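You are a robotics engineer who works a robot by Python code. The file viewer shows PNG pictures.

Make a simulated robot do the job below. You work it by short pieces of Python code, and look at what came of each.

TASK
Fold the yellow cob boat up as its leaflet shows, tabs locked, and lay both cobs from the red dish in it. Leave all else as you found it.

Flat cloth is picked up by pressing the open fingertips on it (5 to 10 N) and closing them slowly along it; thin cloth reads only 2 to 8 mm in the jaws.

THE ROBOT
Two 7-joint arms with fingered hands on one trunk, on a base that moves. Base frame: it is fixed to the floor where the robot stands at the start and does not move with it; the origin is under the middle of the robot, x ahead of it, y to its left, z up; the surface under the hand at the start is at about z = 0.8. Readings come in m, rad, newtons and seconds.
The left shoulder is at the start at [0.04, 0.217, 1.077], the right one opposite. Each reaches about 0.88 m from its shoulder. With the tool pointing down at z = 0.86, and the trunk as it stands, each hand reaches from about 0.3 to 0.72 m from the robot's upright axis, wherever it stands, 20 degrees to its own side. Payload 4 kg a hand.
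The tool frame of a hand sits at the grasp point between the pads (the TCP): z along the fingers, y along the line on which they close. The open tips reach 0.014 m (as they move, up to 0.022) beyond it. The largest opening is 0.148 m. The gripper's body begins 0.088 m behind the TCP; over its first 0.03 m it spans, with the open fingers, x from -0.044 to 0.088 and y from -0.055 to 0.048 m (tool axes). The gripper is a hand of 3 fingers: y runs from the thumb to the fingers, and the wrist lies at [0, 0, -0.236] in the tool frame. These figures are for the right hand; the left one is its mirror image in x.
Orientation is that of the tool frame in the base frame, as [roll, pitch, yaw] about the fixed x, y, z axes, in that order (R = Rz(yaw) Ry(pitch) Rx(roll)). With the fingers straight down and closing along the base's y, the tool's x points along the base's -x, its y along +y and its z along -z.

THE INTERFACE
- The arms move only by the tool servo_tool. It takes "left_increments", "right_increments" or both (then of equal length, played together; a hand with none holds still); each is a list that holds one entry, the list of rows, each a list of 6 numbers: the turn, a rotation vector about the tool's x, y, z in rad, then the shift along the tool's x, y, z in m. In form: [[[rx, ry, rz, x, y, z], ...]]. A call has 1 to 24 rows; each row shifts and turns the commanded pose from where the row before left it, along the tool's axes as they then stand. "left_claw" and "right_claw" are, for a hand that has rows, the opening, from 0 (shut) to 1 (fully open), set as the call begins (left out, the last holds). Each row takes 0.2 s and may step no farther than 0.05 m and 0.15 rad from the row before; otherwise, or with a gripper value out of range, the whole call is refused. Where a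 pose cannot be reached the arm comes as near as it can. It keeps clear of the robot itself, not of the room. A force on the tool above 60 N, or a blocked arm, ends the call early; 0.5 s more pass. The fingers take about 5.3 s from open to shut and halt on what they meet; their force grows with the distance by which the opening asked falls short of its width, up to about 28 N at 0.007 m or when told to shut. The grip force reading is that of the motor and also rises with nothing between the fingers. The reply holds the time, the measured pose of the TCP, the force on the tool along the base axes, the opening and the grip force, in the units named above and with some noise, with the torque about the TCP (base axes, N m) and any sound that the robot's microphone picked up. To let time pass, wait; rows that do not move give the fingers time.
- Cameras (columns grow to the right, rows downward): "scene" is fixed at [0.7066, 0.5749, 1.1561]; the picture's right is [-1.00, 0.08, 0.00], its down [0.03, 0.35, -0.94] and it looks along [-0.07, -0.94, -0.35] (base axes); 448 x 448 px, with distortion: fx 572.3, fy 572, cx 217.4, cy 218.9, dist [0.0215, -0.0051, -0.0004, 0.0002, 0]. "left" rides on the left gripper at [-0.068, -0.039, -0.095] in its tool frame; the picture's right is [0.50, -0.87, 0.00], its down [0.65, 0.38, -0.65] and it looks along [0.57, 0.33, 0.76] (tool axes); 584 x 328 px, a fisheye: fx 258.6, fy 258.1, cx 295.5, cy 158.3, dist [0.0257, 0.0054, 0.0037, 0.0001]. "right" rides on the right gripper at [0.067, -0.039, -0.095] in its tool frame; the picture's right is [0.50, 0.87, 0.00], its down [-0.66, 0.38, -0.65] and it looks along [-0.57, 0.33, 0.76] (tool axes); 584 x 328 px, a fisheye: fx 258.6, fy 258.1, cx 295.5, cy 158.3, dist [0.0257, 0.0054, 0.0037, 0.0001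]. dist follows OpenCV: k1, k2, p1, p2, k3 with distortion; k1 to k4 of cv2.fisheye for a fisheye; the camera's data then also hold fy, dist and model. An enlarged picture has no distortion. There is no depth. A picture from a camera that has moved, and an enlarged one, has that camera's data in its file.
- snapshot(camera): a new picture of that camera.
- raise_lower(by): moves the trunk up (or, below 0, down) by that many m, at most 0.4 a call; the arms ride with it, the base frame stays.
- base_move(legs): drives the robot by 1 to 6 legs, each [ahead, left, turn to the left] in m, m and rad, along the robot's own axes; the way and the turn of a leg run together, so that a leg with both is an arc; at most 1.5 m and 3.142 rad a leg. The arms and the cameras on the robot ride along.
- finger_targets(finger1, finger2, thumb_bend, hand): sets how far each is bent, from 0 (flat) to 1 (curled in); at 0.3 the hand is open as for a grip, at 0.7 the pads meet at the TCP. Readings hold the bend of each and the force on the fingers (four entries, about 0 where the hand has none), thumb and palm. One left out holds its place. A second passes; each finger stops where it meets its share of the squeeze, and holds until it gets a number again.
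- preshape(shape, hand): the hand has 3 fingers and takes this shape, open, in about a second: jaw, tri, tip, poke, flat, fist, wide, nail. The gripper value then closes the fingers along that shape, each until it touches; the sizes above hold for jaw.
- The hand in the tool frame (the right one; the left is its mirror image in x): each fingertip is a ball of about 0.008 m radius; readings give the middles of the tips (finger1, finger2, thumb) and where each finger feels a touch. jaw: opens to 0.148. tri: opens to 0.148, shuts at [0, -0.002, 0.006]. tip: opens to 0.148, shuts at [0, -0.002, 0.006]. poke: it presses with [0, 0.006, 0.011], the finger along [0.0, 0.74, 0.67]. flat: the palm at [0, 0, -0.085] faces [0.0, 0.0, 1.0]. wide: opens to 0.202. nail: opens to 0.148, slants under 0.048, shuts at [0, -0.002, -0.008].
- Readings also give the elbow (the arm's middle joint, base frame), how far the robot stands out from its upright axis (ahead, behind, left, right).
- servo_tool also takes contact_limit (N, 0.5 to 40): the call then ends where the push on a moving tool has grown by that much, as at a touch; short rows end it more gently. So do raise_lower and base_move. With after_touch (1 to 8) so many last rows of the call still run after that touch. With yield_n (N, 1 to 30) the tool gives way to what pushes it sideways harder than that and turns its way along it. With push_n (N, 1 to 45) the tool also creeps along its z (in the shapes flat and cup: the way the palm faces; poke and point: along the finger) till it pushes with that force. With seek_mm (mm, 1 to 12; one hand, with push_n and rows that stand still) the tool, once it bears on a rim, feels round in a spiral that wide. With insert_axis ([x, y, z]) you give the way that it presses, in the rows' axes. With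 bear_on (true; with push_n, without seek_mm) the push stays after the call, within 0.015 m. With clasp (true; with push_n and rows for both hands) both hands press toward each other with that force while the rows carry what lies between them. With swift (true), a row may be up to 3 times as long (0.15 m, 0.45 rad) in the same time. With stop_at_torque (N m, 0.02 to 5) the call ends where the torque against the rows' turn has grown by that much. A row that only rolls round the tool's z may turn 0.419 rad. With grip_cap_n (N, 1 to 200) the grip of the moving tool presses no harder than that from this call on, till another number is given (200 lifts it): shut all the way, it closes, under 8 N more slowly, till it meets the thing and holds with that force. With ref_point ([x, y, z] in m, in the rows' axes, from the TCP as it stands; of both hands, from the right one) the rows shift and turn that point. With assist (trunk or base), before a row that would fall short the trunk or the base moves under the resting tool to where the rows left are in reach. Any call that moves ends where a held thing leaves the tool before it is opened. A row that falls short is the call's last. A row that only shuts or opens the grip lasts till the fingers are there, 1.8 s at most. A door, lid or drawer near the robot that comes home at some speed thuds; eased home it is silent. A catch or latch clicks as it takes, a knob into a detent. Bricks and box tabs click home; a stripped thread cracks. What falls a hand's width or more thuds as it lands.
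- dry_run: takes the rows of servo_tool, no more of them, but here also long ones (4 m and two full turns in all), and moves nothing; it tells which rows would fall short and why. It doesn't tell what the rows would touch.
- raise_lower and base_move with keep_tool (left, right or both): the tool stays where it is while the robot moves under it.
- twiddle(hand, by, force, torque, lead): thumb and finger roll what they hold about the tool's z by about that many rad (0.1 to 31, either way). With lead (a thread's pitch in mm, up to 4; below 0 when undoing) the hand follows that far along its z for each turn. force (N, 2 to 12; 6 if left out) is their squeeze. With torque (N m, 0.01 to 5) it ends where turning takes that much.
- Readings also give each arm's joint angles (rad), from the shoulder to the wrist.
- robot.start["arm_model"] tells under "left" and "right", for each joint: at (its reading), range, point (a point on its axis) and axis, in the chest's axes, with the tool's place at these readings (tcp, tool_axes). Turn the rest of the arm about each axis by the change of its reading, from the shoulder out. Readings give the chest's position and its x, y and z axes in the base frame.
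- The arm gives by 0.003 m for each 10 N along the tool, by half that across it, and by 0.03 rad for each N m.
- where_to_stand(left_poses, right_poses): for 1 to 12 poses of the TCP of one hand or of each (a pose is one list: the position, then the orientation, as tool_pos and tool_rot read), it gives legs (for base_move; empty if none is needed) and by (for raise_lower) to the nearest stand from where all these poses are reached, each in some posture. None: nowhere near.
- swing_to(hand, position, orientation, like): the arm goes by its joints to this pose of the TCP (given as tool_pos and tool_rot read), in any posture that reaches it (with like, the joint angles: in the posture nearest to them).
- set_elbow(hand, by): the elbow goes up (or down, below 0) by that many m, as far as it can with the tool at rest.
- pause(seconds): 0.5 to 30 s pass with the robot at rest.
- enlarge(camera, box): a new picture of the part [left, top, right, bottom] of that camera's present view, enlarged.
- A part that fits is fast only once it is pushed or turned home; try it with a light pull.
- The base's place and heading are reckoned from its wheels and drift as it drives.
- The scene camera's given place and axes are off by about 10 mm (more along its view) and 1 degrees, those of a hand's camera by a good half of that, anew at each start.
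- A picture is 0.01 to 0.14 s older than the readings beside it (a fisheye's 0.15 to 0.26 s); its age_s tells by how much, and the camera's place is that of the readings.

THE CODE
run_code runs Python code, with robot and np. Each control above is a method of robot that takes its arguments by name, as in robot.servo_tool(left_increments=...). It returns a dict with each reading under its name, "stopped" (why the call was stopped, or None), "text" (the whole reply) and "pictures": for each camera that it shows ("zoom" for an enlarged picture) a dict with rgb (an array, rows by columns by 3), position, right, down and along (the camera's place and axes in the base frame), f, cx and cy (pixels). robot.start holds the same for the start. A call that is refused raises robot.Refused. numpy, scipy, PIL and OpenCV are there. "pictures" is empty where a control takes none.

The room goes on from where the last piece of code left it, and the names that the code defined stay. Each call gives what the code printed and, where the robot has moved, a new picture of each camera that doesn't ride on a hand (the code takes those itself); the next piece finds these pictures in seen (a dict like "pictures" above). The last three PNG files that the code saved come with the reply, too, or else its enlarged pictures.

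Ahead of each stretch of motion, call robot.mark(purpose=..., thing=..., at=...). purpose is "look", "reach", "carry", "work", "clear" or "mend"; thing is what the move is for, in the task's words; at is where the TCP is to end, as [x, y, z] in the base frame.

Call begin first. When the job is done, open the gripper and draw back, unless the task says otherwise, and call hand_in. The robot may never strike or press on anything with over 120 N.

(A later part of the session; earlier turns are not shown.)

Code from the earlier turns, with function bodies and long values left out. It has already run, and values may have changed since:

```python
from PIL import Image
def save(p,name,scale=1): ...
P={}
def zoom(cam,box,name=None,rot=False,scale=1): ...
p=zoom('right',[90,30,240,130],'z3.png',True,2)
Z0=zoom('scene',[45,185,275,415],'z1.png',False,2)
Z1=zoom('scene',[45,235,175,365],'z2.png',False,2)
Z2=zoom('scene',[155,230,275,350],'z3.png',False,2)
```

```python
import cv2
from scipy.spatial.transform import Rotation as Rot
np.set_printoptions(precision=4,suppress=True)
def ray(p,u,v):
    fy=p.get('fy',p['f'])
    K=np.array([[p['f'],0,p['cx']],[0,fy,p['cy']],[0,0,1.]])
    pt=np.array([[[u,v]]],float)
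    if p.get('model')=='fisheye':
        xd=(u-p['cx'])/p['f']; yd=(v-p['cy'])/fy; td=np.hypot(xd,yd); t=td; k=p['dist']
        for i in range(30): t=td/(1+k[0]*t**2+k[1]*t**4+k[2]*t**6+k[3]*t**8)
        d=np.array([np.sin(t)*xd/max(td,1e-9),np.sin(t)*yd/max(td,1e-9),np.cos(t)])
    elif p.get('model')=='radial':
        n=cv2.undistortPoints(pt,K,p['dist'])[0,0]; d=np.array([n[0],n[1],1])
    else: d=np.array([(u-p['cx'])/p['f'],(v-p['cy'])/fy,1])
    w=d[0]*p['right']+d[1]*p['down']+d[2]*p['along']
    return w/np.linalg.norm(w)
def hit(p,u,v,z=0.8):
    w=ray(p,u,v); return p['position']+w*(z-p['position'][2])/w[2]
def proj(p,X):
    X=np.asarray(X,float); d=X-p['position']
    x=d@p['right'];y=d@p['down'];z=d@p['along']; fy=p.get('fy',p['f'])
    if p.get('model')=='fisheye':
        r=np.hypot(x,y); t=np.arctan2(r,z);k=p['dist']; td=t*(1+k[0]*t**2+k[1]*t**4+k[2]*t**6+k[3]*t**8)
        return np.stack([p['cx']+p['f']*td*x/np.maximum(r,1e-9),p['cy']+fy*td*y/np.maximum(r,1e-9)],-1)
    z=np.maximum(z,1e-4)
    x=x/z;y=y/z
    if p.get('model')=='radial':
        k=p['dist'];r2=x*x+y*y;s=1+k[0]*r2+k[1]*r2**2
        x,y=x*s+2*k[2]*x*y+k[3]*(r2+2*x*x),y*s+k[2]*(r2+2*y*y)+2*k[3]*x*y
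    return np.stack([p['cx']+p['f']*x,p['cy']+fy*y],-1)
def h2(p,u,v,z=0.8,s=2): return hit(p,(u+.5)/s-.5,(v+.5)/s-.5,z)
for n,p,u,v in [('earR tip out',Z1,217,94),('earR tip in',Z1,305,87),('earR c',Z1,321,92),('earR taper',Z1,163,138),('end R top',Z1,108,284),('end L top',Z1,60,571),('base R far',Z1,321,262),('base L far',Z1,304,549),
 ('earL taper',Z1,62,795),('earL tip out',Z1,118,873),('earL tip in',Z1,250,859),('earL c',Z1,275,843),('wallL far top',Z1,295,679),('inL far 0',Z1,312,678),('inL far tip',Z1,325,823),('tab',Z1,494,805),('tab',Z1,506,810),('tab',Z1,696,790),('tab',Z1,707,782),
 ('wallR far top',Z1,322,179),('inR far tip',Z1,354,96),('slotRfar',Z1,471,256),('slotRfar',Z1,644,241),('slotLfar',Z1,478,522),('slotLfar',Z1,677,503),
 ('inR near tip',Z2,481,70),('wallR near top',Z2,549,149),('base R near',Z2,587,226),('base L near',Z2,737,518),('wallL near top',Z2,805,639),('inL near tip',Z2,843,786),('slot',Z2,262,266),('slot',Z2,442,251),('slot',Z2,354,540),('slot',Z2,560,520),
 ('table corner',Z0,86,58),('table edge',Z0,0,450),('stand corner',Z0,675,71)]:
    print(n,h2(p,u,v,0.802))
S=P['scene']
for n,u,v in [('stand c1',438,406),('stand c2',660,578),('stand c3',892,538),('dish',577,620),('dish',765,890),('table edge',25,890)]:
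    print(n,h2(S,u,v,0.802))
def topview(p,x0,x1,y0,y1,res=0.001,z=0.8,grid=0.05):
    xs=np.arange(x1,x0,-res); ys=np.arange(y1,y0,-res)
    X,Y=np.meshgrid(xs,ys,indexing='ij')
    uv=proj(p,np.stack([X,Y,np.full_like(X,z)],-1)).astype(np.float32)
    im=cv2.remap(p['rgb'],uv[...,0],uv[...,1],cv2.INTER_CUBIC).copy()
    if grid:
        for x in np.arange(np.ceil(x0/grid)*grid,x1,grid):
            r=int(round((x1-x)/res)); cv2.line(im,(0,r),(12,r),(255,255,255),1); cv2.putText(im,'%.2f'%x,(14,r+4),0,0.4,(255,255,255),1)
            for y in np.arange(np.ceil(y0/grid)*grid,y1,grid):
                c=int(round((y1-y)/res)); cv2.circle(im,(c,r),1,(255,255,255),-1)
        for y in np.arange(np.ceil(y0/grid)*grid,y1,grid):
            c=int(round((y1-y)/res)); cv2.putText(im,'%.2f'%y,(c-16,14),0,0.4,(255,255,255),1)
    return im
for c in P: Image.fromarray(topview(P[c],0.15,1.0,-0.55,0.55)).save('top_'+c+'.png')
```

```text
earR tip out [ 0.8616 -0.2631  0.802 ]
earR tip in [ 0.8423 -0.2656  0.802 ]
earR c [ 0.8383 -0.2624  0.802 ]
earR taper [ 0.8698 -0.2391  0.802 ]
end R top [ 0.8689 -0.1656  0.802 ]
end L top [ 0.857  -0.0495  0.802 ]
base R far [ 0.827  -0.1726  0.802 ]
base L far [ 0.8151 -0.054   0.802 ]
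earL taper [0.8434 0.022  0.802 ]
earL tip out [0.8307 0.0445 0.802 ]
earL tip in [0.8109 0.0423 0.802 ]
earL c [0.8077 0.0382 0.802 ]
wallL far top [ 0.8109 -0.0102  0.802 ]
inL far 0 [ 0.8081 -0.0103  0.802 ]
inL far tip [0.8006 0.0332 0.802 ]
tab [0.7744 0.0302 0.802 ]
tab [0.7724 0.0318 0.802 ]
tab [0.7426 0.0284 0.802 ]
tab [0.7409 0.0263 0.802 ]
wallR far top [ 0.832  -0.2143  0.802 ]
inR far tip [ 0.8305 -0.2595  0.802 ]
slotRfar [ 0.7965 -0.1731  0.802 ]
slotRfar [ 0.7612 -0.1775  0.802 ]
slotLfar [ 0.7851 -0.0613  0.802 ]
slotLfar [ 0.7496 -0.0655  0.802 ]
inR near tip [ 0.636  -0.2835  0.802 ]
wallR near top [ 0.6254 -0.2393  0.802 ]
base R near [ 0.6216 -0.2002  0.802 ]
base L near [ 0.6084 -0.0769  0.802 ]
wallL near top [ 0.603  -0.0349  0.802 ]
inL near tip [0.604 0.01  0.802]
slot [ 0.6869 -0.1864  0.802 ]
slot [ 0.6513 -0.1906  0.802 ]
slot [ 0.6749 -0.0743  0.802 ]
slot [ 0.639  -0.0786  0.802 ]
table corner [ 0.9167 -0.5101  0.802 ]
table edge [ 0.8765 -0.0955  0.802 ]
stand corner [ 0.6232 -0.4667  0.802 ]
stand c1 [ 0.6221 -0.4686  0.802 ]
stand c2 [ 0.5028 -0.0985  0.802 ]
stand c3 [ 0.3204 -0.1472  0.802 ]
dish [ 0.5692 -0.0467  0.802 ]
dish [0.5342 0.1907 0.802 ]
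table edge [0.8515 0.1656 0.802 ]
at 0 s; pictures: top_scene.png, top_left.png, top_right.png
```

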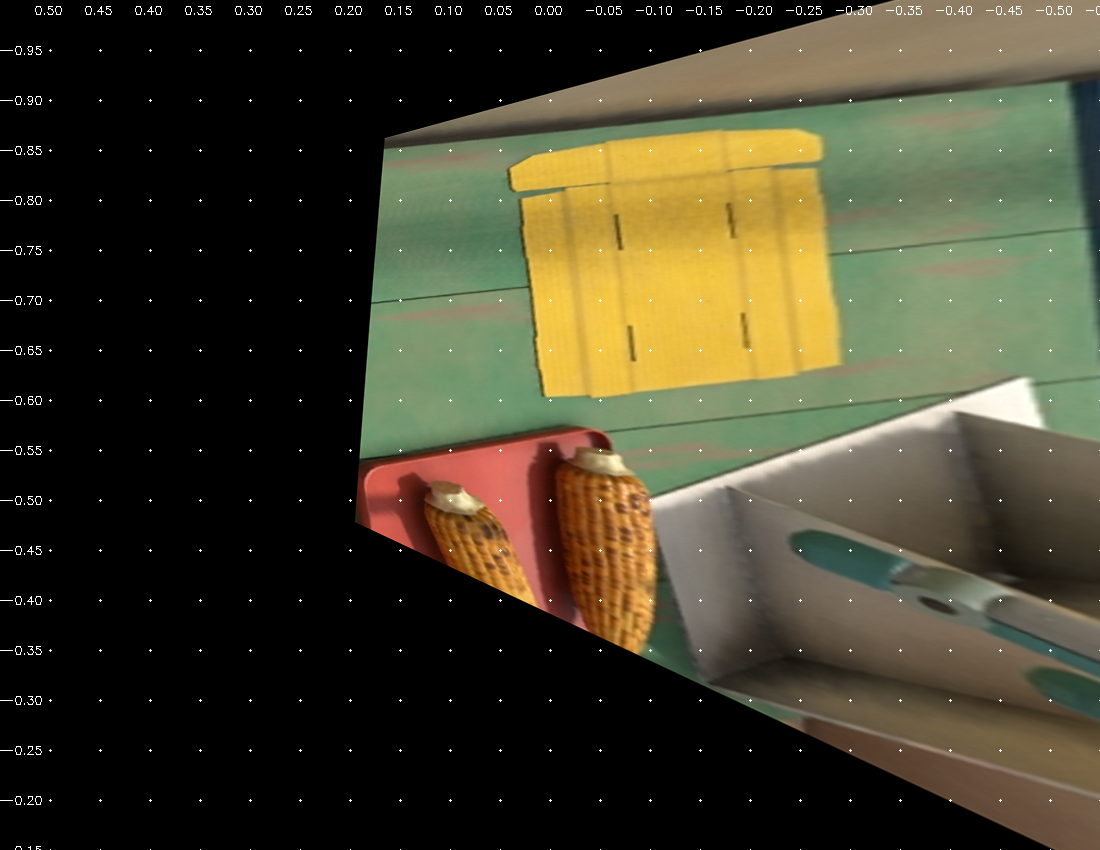

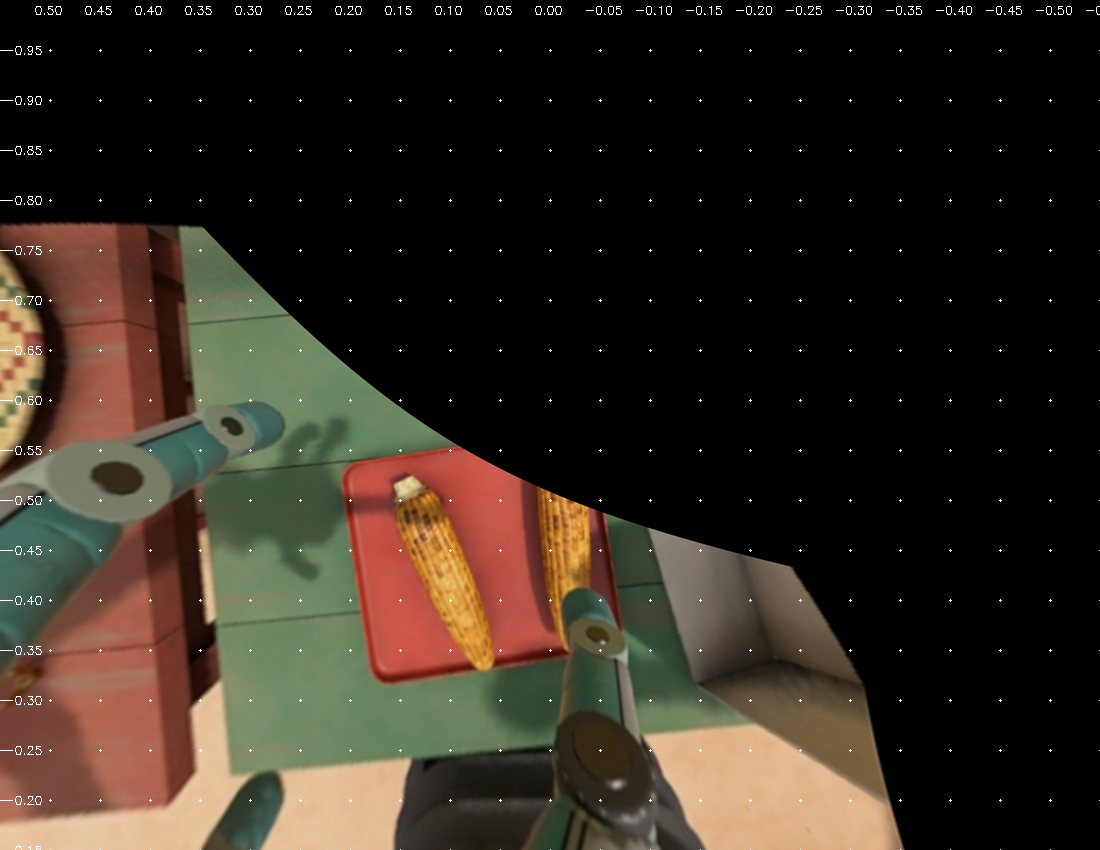

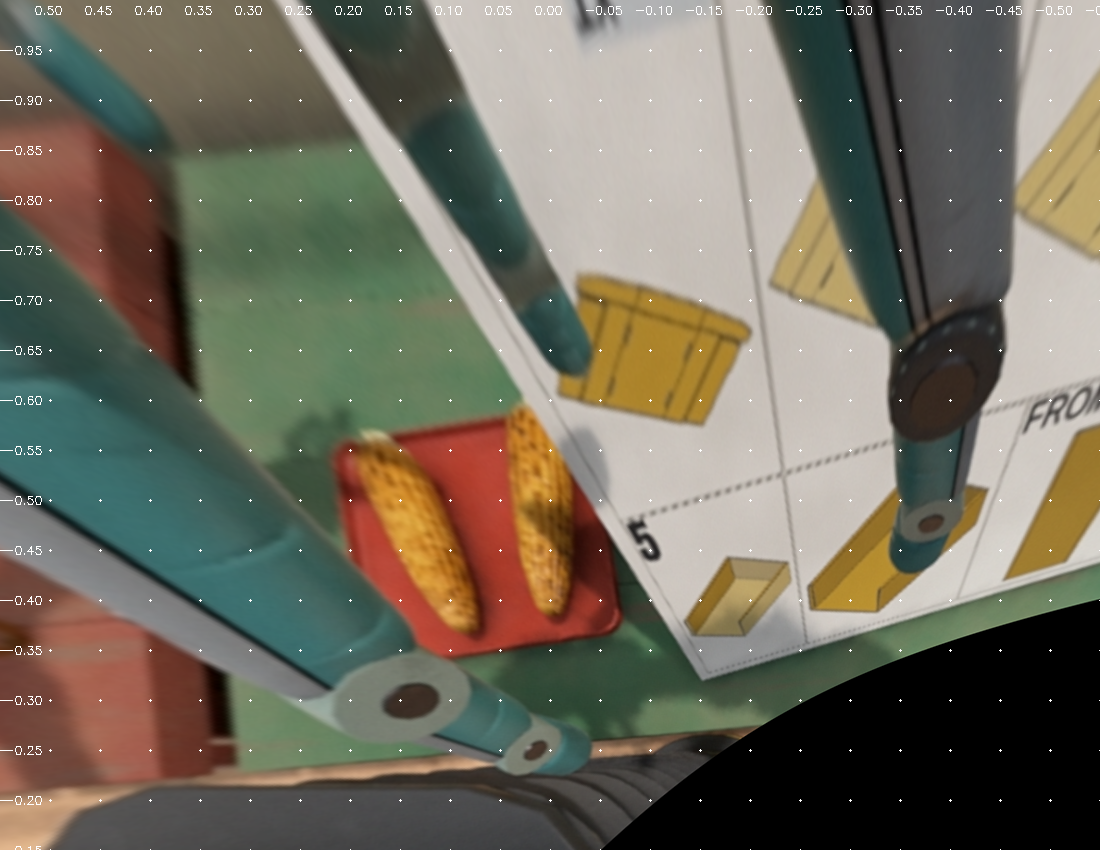

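```python
Zf=zoom('scene',[295,165,385,255],'z1.png',False,2)
Zg=zoom('left',[400,45,490,135],'z2.png',False,1.5)
Zh=zoom('left',[340,110,584,328],'z3.png',False,1.5)
```

```text
at 0 s; pictures: z1.png, z2.png, z3.png
```

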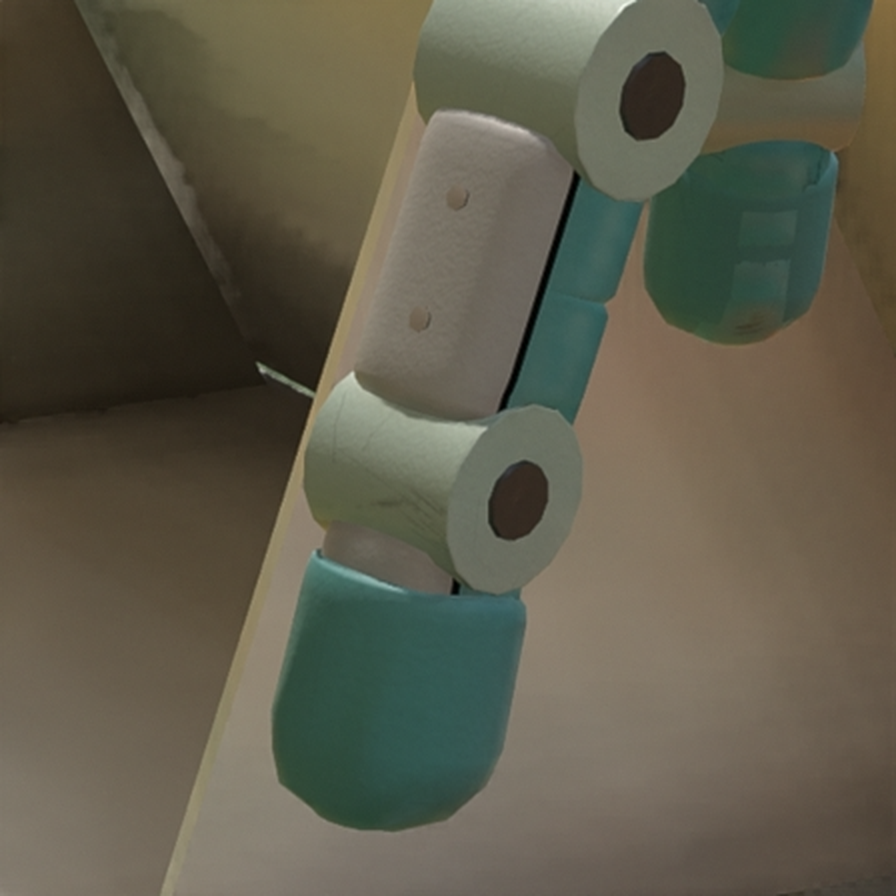

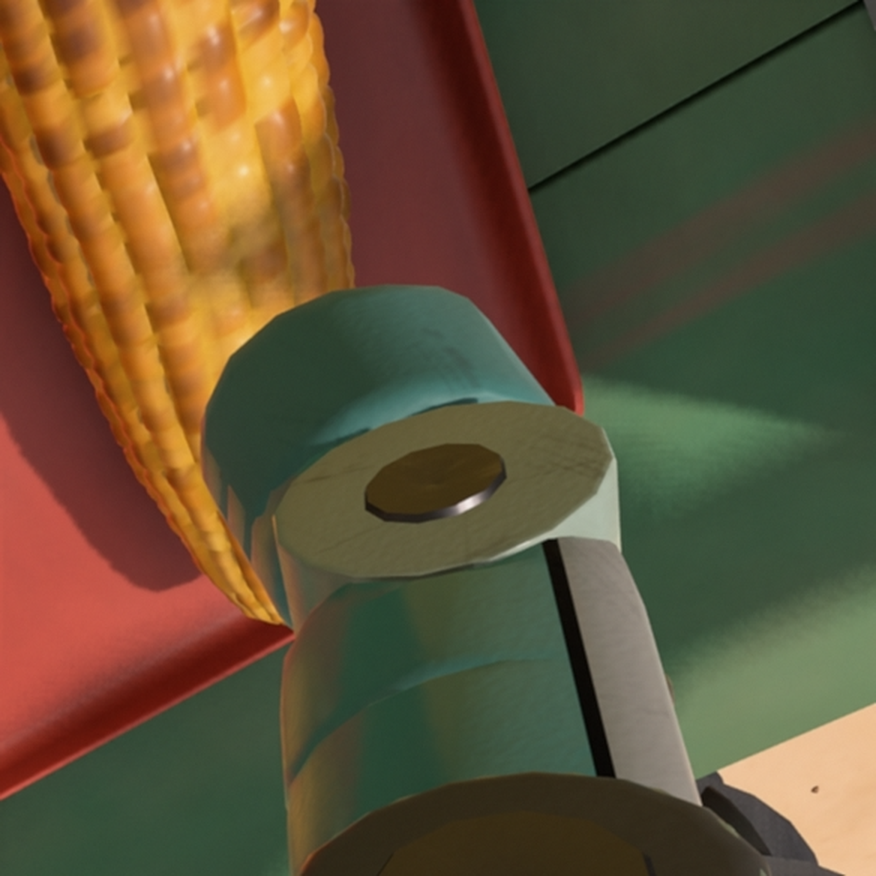

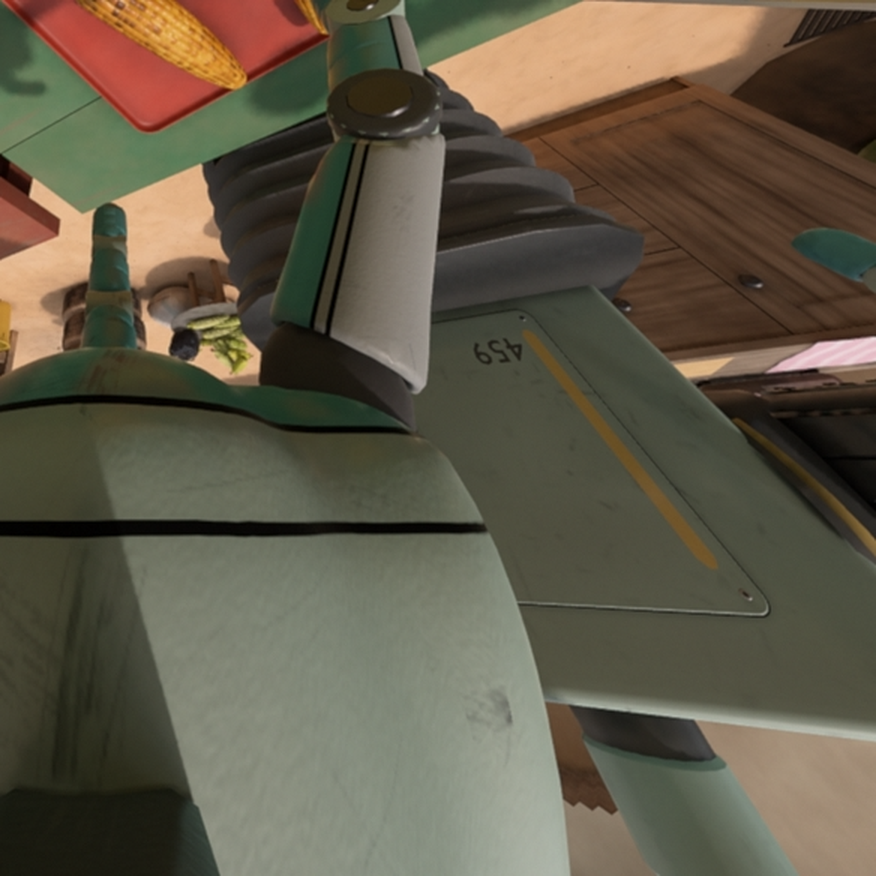

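```python
Zi=zoom('right',[310,0,470,110],'z1.png',False,1.5)
def virt(p,along,up,f=400,W=900,H=700):
    along=np.array(along,float);along/=np.linalg.norm(along)
    right=np.cross(along,up);right/=np.linalg.norm(right);down=np.cross(along,right)
    u,v=np.meshgrid(np.arange(W),np.arange(H))
    d=along+((u-W/2)/f)[...,None]*right+((v-H/2)/f)[...,None]*down
    uv=proj(p,p['position']+d).astype(np.float32)
    return dict(rgb=cv2.remap(p['rgb'],uv[...,0],uv[...,1],cv2.INTER_CUBIC),position=p['position'],right=right,down=down,along=along,f=f,cx=W/2,cy=H/2)
Vr=virt(P['right'],[0,0.7,-0.7],[0,0,1]); save(Vr,'z2.png')
Vl=virt(P['left'],[-0.8,0,-0.6],[0,0,1]); save(Vl,'z3.png')
```

```text
at 0 s; pictures: z1.png, z2.png, z3.png
```

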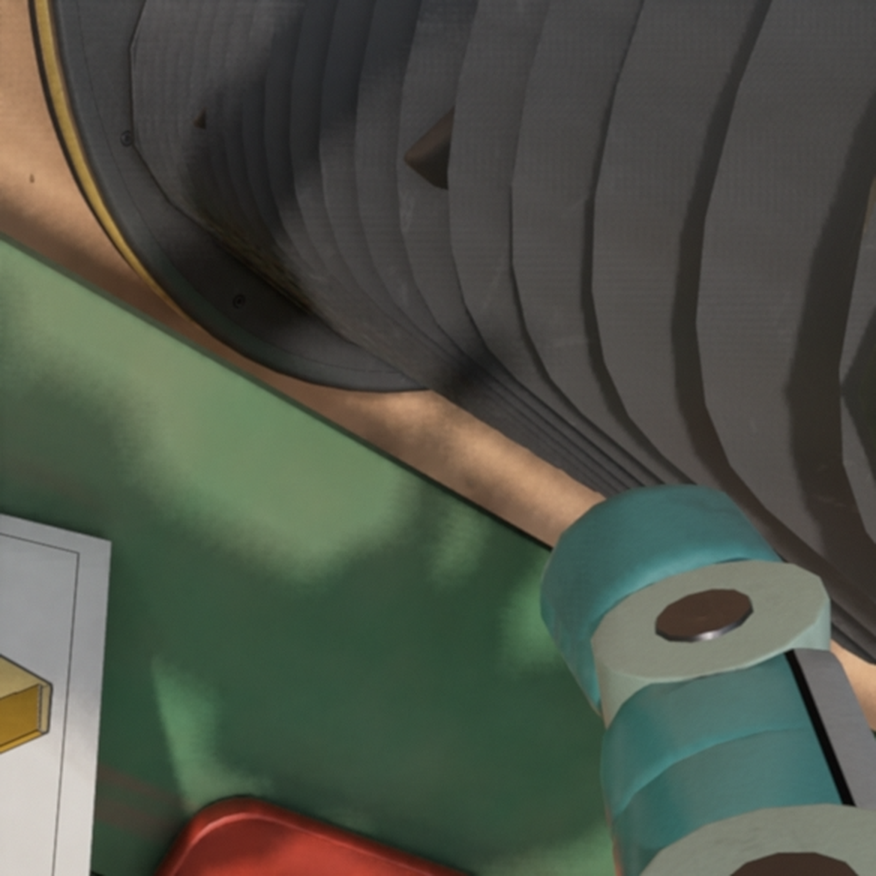

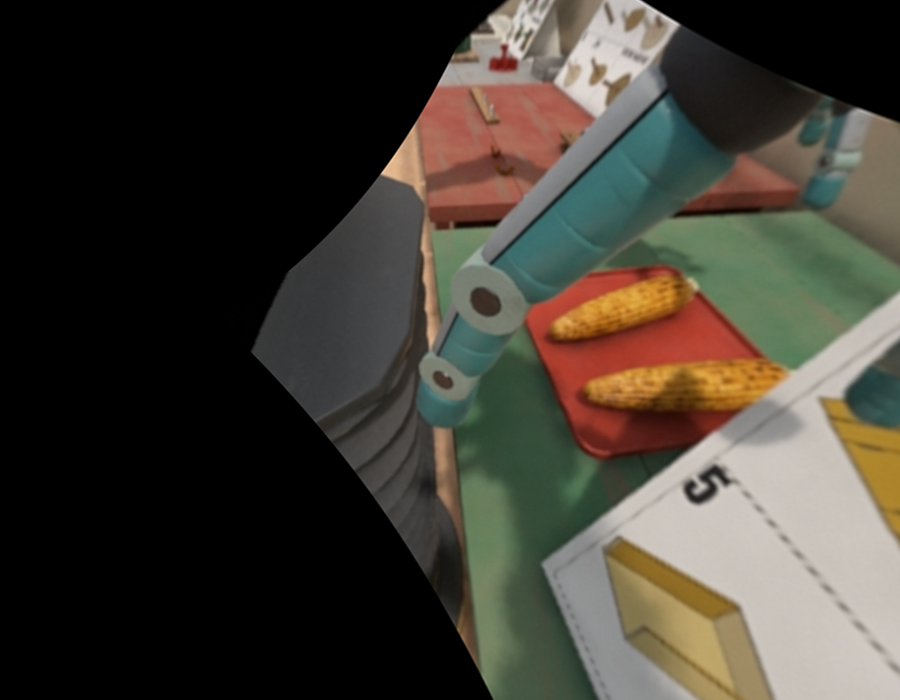

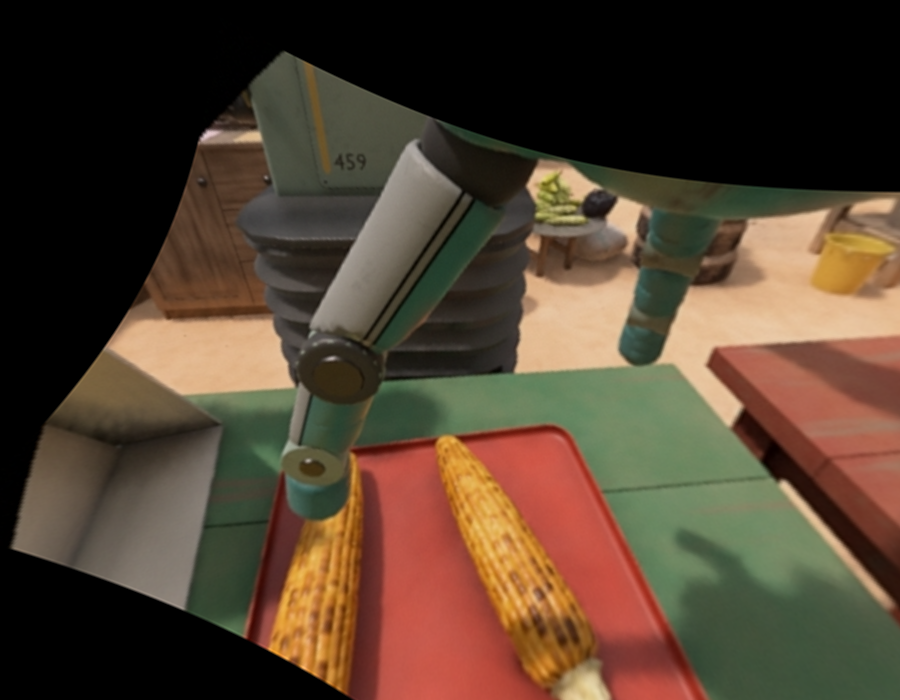

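```python
ims=[]
for z in [0.84,0.87,0.90]:
    a=topview(P['left'],-0.1,0.32,-0.25,0.25,z=z); b=topview(P['right'],-0.1,0.32,-0.25,0.25,z=z)
    ims.append(np.vstack([a,b]))
Image.fromarray(np.clip(np.hstack(ims)*1.5,0,255).astype(np.uint8)).save('z1.png')
Image.fromarray(topview(P['left'],-2.5,0.5,-2,2,res=0.004,z=0,grid=0.5)).save('z2.png')
def tri(rs):
    A=np.zeros((3,3));b=np.zeros(3)
    for o,d in rs:
        M=np.eye(3)-np.outer(d,d);A+=M;b+=M@o
    X=np.linalg.solve(A,b)
    return X,[float(np.linalg.norm(np.cross(X-o,d))) for o,d in rs]
# stand top corner: above base's back corner
o=S['position'];d=ray(S,237,66); t=(-0.4686-o[1])/d[1]; print('stand top far corner',o+t*d)
Zj=zoom('scene',[270,0,448,260],'z3.png',False,2)
```

```text
stand top far corner [ 0.5898 -0.4686  1.0576]
at 0 s; pictures: z1.png, z2.png, z3.png
```

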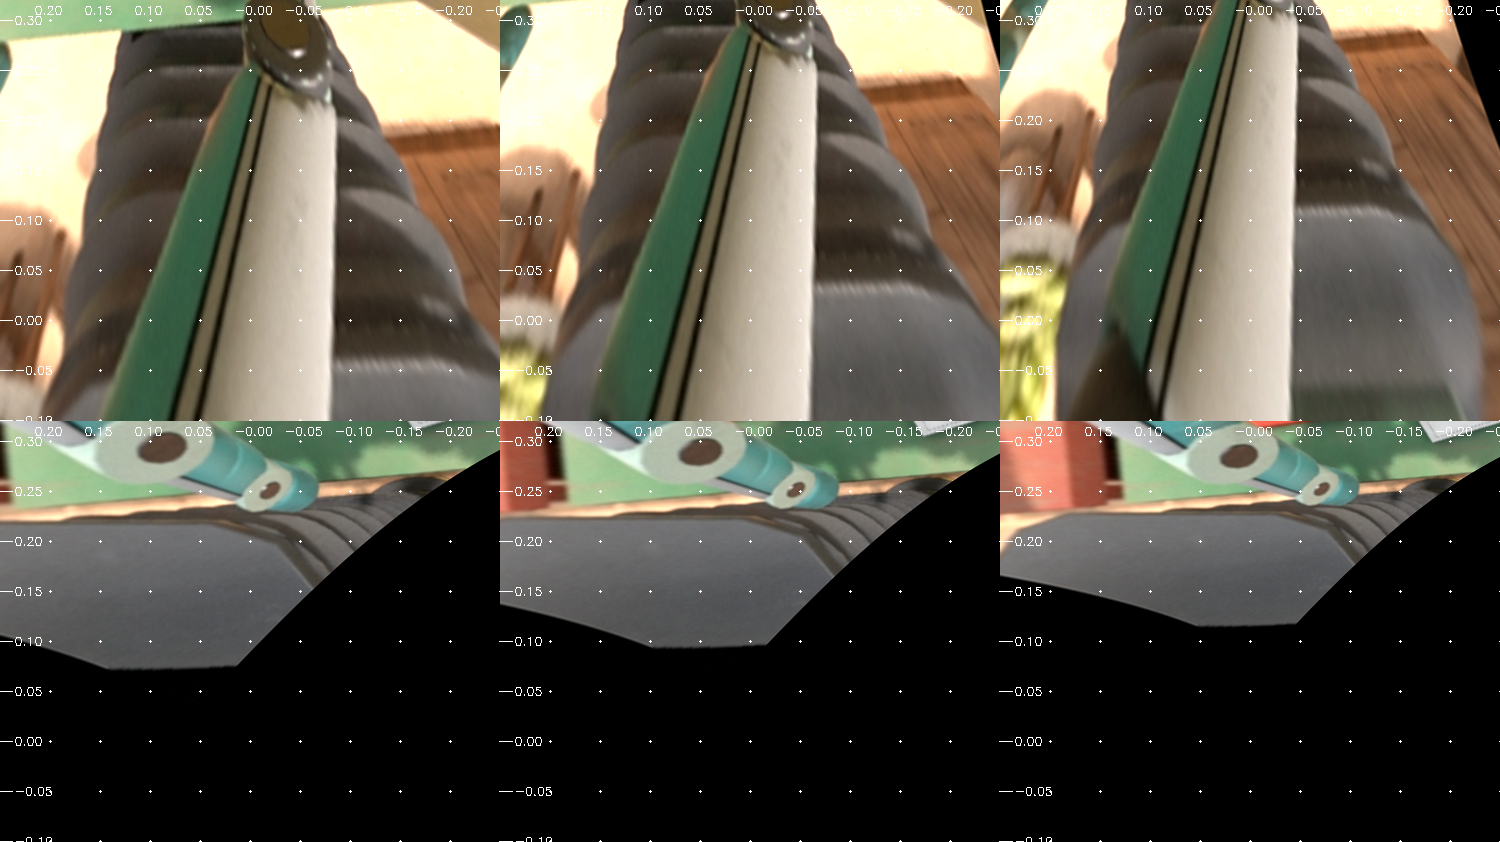

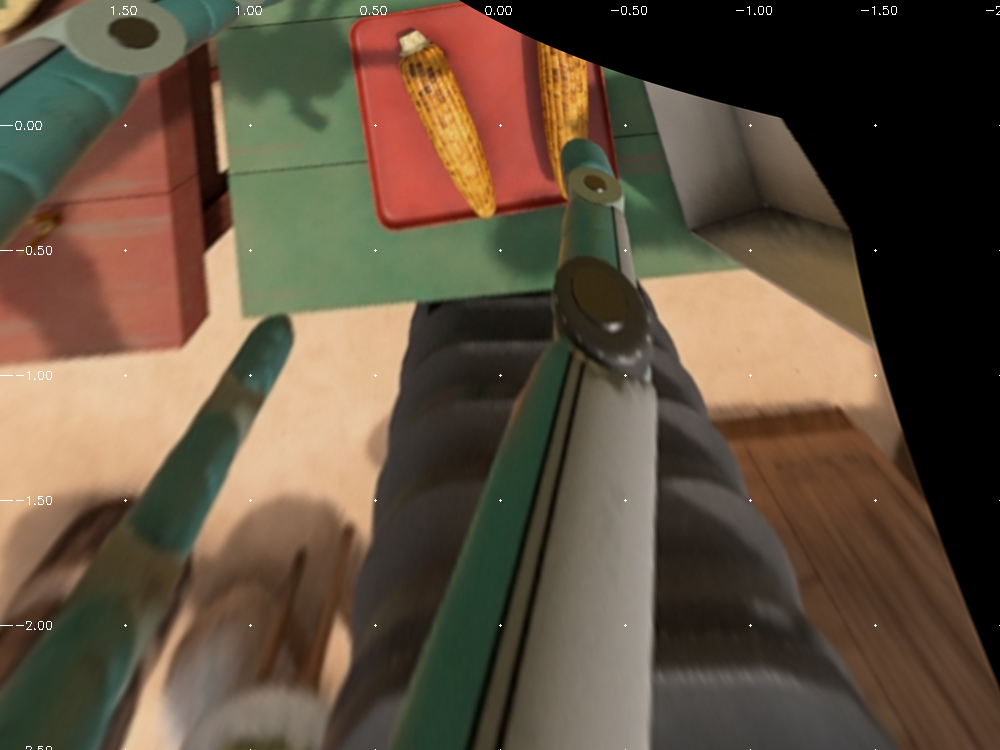

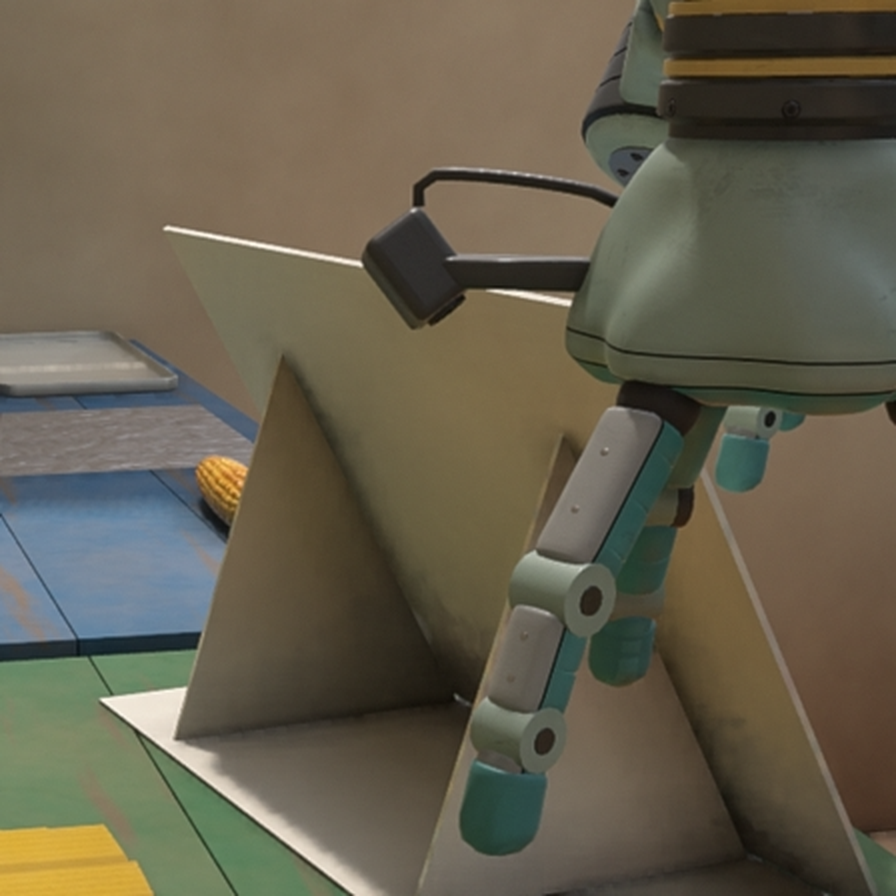

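```python
ST=dict(robot.start)
def upd(r):
    global ST
    for k,v in r.items():
        if k not in('pictures',): ST[k]=v
    return r
def pose(h,r=None):
    r=r or ST
    return np.array(r[h+'_tool_pos'],float),Rot.from_euler('xyz',r[h+'_tool_rot']).as_matrix()
def tips(h,r=None):
    r=r or ST; p,R=pose(h,r); return p+np.array(r[h+'_fingertips'])@R.T
def show(r,hs=('left','right')):
    print('t',r.get('clock'),'stopped:',r.get('stopped'))
    for h in hs:
        print(h,'pos',r[h+'_tool_pos'],'rot',r[h+'_tool_rot'],'F',r[h+'_ft_force'],'w',r[h+'_grip_width'],'gf',r[h+'_finger_force'],'ff',r[h+'_finger forces'],'bend',r[h+'_bend'])
        print('  tips(tool)',r[h+'_fingertips'],'elbow',r[h+'_elbow'],'q',r[h+'_joint angles'])
    known=set(robot.start.keys())
    for k in r:
        if k not in known: print('  *',k,r[k])
AM=robot.start['arm_model']
def fk(h,q,chest=None):
    m=AM[h]; R=np.eye(3);t=np.zeros(3);pts=[]
    for i in range(7):
        a=np.array(m['axis'][i]);a/=np.linalg.norm(a);p=np.array(m['point'][i])
        pts.append(R@p+t)
        Ri=Rot.from_rotvec(a*(q[i]-m['at'][i])).as_matrix()
        t=R@(p-Ri@p)+t;R=R@Ri
    tcp=R@np.array(m['tcp'])+t; Rt=R@np.array(m['tool_axes']).T
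    cp,cR=chest if chest else (np.array(ST['chest position']),np.array(ST['chest axes']).T)
    return cp+cR@tcp,cR@Rt,cp+np.array(pts)@cR.T
for h in['left','right']:
    a=fk(h,ST[h+'_joint angles']);print(a[0],a[2])
p,R=pose('left')
for n,u,v,off in [('DIP',905,180,0.010),('PIP',928,298,0.0115),('MCP~',860,640,0.011)]:
    d=R.T@ray(P['left'],u/2,v/2);o=R.T@(P['left']['position']-p)
    print(n,o+d*(-off-o[0])/d[0])
# finger at -x (toward scene cam): triangulate discs
for n,a,b in [('DIP',(268,183),(517,500)),('PIP',(240,302),(652,95))]:
    X,e=tri([(P['left']['position'],ray(P['left'],a[0]/2,a[1]/2)),(Zf['position'],ray(Zf,b[0]/2,b[1]/2))])
    x=R.T@(X-p);print(n,x,e,'r',x[:2]@[-.866,.5],'side',x[:2]@[.5,.866])
print(proj(Zj,tips('left'))*2,proj(Zj,tips('right'))*2, proj(Zf,tips('left'))*2)
print(proj(P['left'],tips('left'))*2,proj(P['right'],tips('right'))*2)
```

```text
[0.5028 0.1091 0.9893] [[0.0392 0.146  1.0762]
 [0.0392 0.2162 1.0763]
 [0.1308 0.2635 1.1133]
 [0.3579 0.3471 1.2013]
 [0.4211 0.2793 1.2158]
 [0.5017 0.1088 1.225 ]
 [0.502  0.1089 1.17  ]]
[ 0.3184 -0.2053  1.0043] [[ 0.0392 -0.1468  1.0763]
 [ 0.0392 -0.2169  1.0762]
 [ 0.1143 -0.2959  1.0872]
 [ 0.3064 -0.462   1.13  ]
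 [ 0.328  -0.3822  1.1746]
 [ 0.3176 -0.2054  1.2401]
 [ 0.3177 -0.2053  1.1851]]
DIP [-0.01   -0.0702 -0.018 ]
PIP [-0.0115 -0.059  -0.0469]
MCP~ [-0.011  -0.0358 -0.0853]
DIP [-0.0631  0.0385 -0.01  ] [0.004063581263282561, 0.004063581263282808] r 0.0739218091201671 side 0.0017458388494933853
PIP [-0.0531  0.0333 -0.0416] [0.004325864346621201, 0.004325864346621302] r 0.06261034461159327 side 0.002340317272458435
[[ 492.0275  810.3174]
 [1070.1374  795.5038]
 [ 615.9545  651.2176]] [[1096.8979  453.339 ]
 [ 745.9652  457.1328]
 [ 794.799   400.304 ]] [[ 367.3055  699.4597]
 [2033.1788  656.7732]
 [ 724.4119  241.    ]]
[[281.3392 147.5882]
 [591.2251 469.8017]
 [904.8472 147.5662]] [[897.3939 136.9691]
 [585.8895 465.1027]
 [272.3321 139.4709]]
at 0 s; pictures: none, as the robot has not moved
```

```python
from scipy.spatial.transform import Slerp
D=np.pi/180
RD=np.diag([-1.,1,-1])
def Rz(a): return Rot.from_rotvec([0,0,a]).as_matrix()
def ori(yaw,tilt=0,tdir=0):
    """yaw (deg) from the start orientation; the fingers lean by tilt (deg) toward the heading tdir (deg)"""
    d=np.array([np.cos(tdir*D),np.sin(tdir*D),0]); ax=np.cross([0,0,-1.],d)
    return Rot.from_rotvec(ax*tilt*D).as_matrix()@Rz(yaw*D)@RD
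def inc(a,b):
    return list(Rot.from_matrix(a[1].T@b[1]).as_rotvec())+list(a[1].T@(b[0]-a[0]))
def plen(wps,step,rstep):
    return [max(np.linalg.norm(b[0]-a[0])/step,np.linalg.norm(Rot.from_matrix(a[1].T@b[1]).as_rotvec())/rstep,1e-6) for a,b in zip(wps[:-1],wps[1:])]
def sample(wps,n=None,step=0.03,rstep=0.11):
    wps=[(np.array(p,float),R) for p,R in wps]
    L=plen(wps,step,rstep); s=np.r_[0,np.cumsum(L)]
    n=n or max(1,int(np.ceil(s[-1]-1e-6)))
    sl=Slerp(s,Rot.from_matrix([w[1] for w in wps])); ts=np.clip(np.linspace(0,s[-1],n+1),0,s[-1])
    Pp=np.array([w[0] for w in wps])
    return [(np.array([np.interp(t,s,Pp[:,i]) for i in range(3)]),sl(t).as_matrix()) for t in ts]
def rows_of(ps): return [[float(x) for x in inc(a,b)] for a,b in zip(ps[:-1],ps[1:])]
CMD={'left':pose('left'),'right':pose('right')}
LOG=[]
def go(left=None,right=None,step=0.03,rstep=0.11,n=None,still=0,dry=False,fromcmd=False,quiet=False,**kw):
    W={h:[CMD[h] if fromcmd else pose(h)]+[(np.array(p,float),R) for p,R in w] for h,w in(('left',left),('right',right)) if w is not None}
    n=n or max(int(np.ceil(sum(plen(w,step,rstep))-1e-6)) for w in W.values()); n=max(n,1)
    RW={h:rows_of(sample(w,n,step,rstep))+[[0.]*6]*still for h,w in W.items()}
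    if dry:
        r=robot.dry_run(**{h+'_increments':[RW[h]] for h in RW}); print(r['text']); return r
    N=n+still; k=int(np.ceil(N/24)); m=int(np.ceil(N/k))
    for i in range(0,N,m):
        r=upd(robot.servo_tool(**{h+'_increments':[RW[h][i:i+m]] for h in RW},**kw)); LOG.append({k:v for k,v in r.items() if k!='pictures'})
        if r['stopped']: break
    for h in W: CMD[h]=pose(h) if (r['stopped'] or 'push_n' in kw) else W[h][-1]
    if not quiet: show(r,list(W))
    return r
R1=ori(-23.5,25,6.5)
r=go(left=[([0.70,-0.01,0.88],R1),([0.715,-0.02,0.825],R1)],dry=True); print({k:v for k,v in r.items() if k!='text'})
r=go(left=[([0.70,0.1,0.88],R1),([0.78,0.17,0.825],R1)],dry=True)
```

```text
every row is in reach
left fingertips at the last pose, as now bent (base frame): [[0.79, -0.01, 0.856], [0.671, 0.048, 0.804], [0.687, -0.093, 0.804]]
{'stopped': None, 'every row is in reach': '', 'left fingertips at the last pose, as now bent (base frame)': [[0.79, -0.01, 0.856], [0.671, 0.048, 0.804], [0.687, -0.093, 0.804]], 'pictures': {}}
every row is in reach
left fingertips at the last pose, as now bent (base frame): [[0.855, 0.18, 0.856], [0.736, 0.238, 0.804], [0.752, 0.097, 0.804]]
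at 0 s; pictures: scene
```

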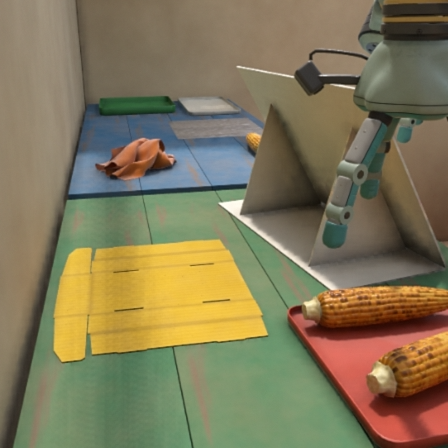

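```python
SN=[]
def snap(*cams,sv=True):
    out={}
    for c in cams:
        p=robot.snapshot(camera=c)['pictures'][c]; p['st']={k:v for k,v in ST.items() if k not in('text','arm_model')}; out[c]=p
        if sv: save(p,c+'.png',2)
    SN.append(out); print('snap',len(SN)-1); return out
for c in P: P[c]['st']={k:v for k,v in ST.items() if k not in('text','arm_model','pictures')}
SN.append(P)
robot.mark(purpose='reach',thing='yellow cob boat',at=[0.70,-0.01,0.87])
r=upd(robot.preshape(shape='nail',hand='left')); show(r,['left'])
go(left=[([0.61,0.06,0.94],ori(-12,13,6.5))],n=10,left_claw=0.6)
snap('scene','left',sv=False)
go(left=[([0.70,-0.01,0.87],R1)],n=10,left_claw=0.3)
s=snap('scene','left')
```

```text
t 0.9 stopped: None
left pos [0.5085, 0.1083, 0.9864] rot [3.139, -0.003, 3.14] F [0.4, 0.9, -0.6] w 0.1479 gf 0.2 ff [0.0, 0.0, 0.1, 0.0, 0.0, 0.1] bend [0.3, 0.3, 0.3]
  tips(tool) [[-0.0709, 0.0406, 0.0058], [0.0712, 0.0415, 0.0061], [-0.0005, -0.0819, 0.006]] elbow [0.3574, 0.3458, 1.2031] q [1.955, 0.447, -1.686, 1.587, -1.878, 1.979, -1.094]
t 4.3 stopped: None
left pos [0.6062, 0.0593, 0.9425] rot [3.067, 0.212, 2.929] F [-0.5, -1.4, 0.0] w 0.0888 gf 0.1 ff [0.0, 0.0, 0.0, 0.1, 0.0, 0.0] bend [0.46, 0.46, 0.46]
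  tips(tool) [[-0.0451, 0.0265, 0.0056], [0.0438, 0.0258, 0.0066], [0.0002, -0.0518, 0.0064]] elbow [0.3857, 0.2797, 1.1769] q [1.862, 0.26, -1.745, 1.346, -2.028, 1.749, -1.243]
  * left joints allow a turn about the tool's z of [1.745, -4.538]
snap 1
t 6.8 stopped: None
left pos [0.7009, -0.0105, 0.8706] rot [2.911, 0.38, 2.692] F [0.2, 0.3, 0.3] w 0.0467 gf 0.1 ff [0.0, 0.1, 0.0, 0.0, 0.0, 0.0] bend [0.62, 0.62, 0.51]
  tips(tool) [[-0.0256, 0.0147, -0.0085], [0.0261, 0.0144, -0.0087], [-0.0001, -0.0302, -0.0083]] elbow [0.4043, 0.1815, 1.1147] q [1.688, -0.019, -1.806, 0.916, -2.154, 1.464, -1.403]
  * left joints allow a turn about the tool's z of [1.571, -4.712]
snap 2
at 7 s; pictures: scene, scene.png, left.png
```

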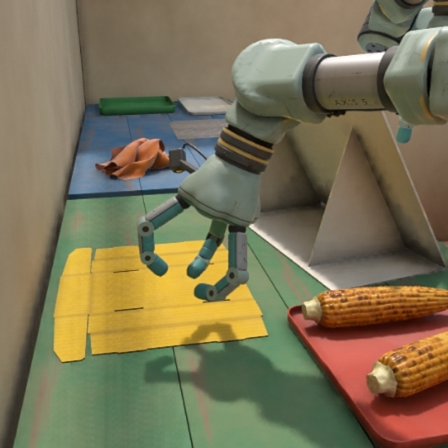

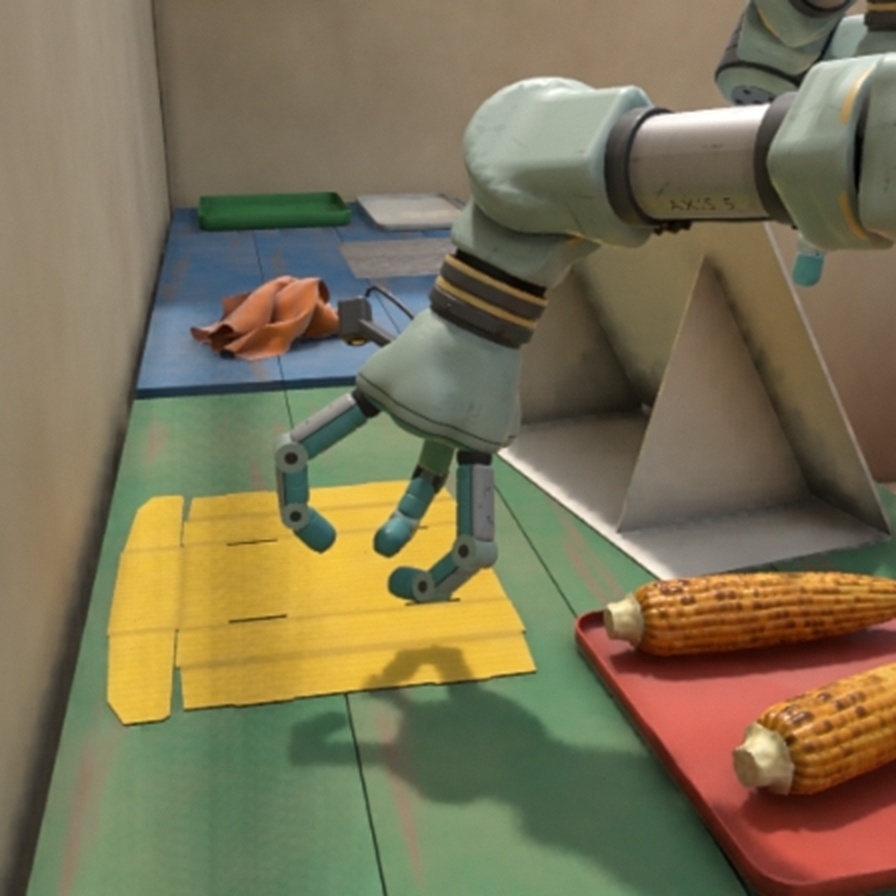

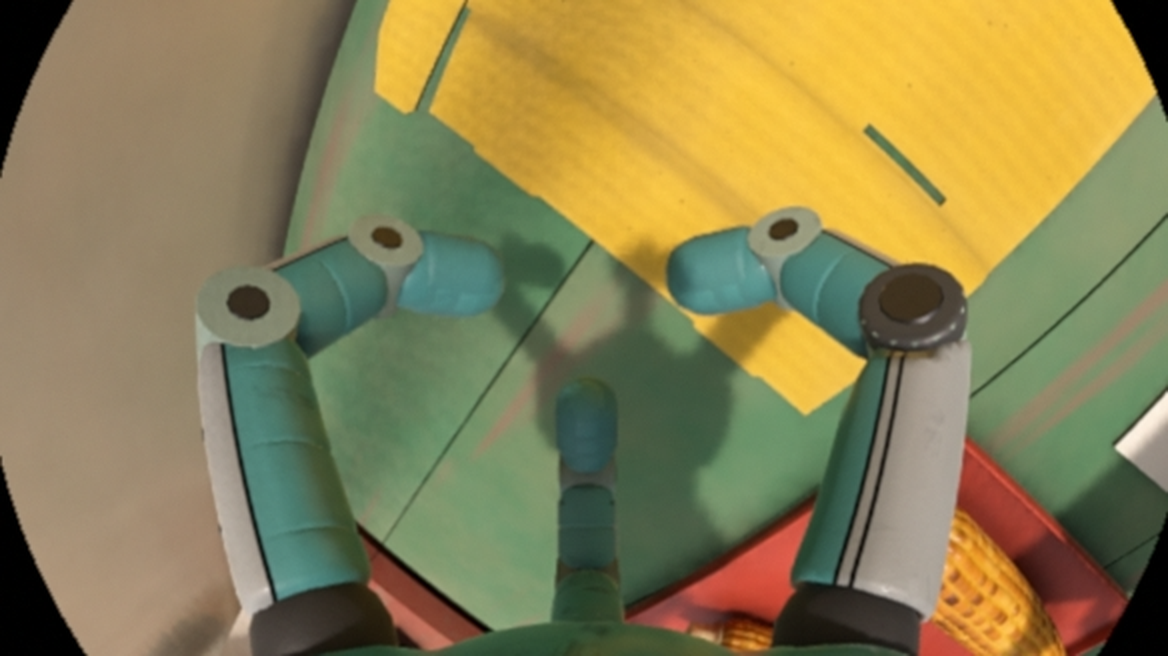

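```python
Zn=zoom('scene',[125,185,255,315],'z1.png',False,2.5)
Zo=zoom('left',[165,85,265,185],'z2.png',False,1.5)
Zp=zoom('left',[255,175,335,255],'z3.png',False,1.5)
print(proj(Zn,tips('left'))*2.5)
print(proj(s['left'],tips('left'))*2)
```

```text
[[309.2819 661.4949]
 [655.5147 854.607 ]
 [587.7626 687.1198]]
[[478.0092 276.732 ]
 [599.9043 411.4418]
 [721.535  274.1422]]
at 7 s; pictures: z1.png, z2.png, z3.png
```

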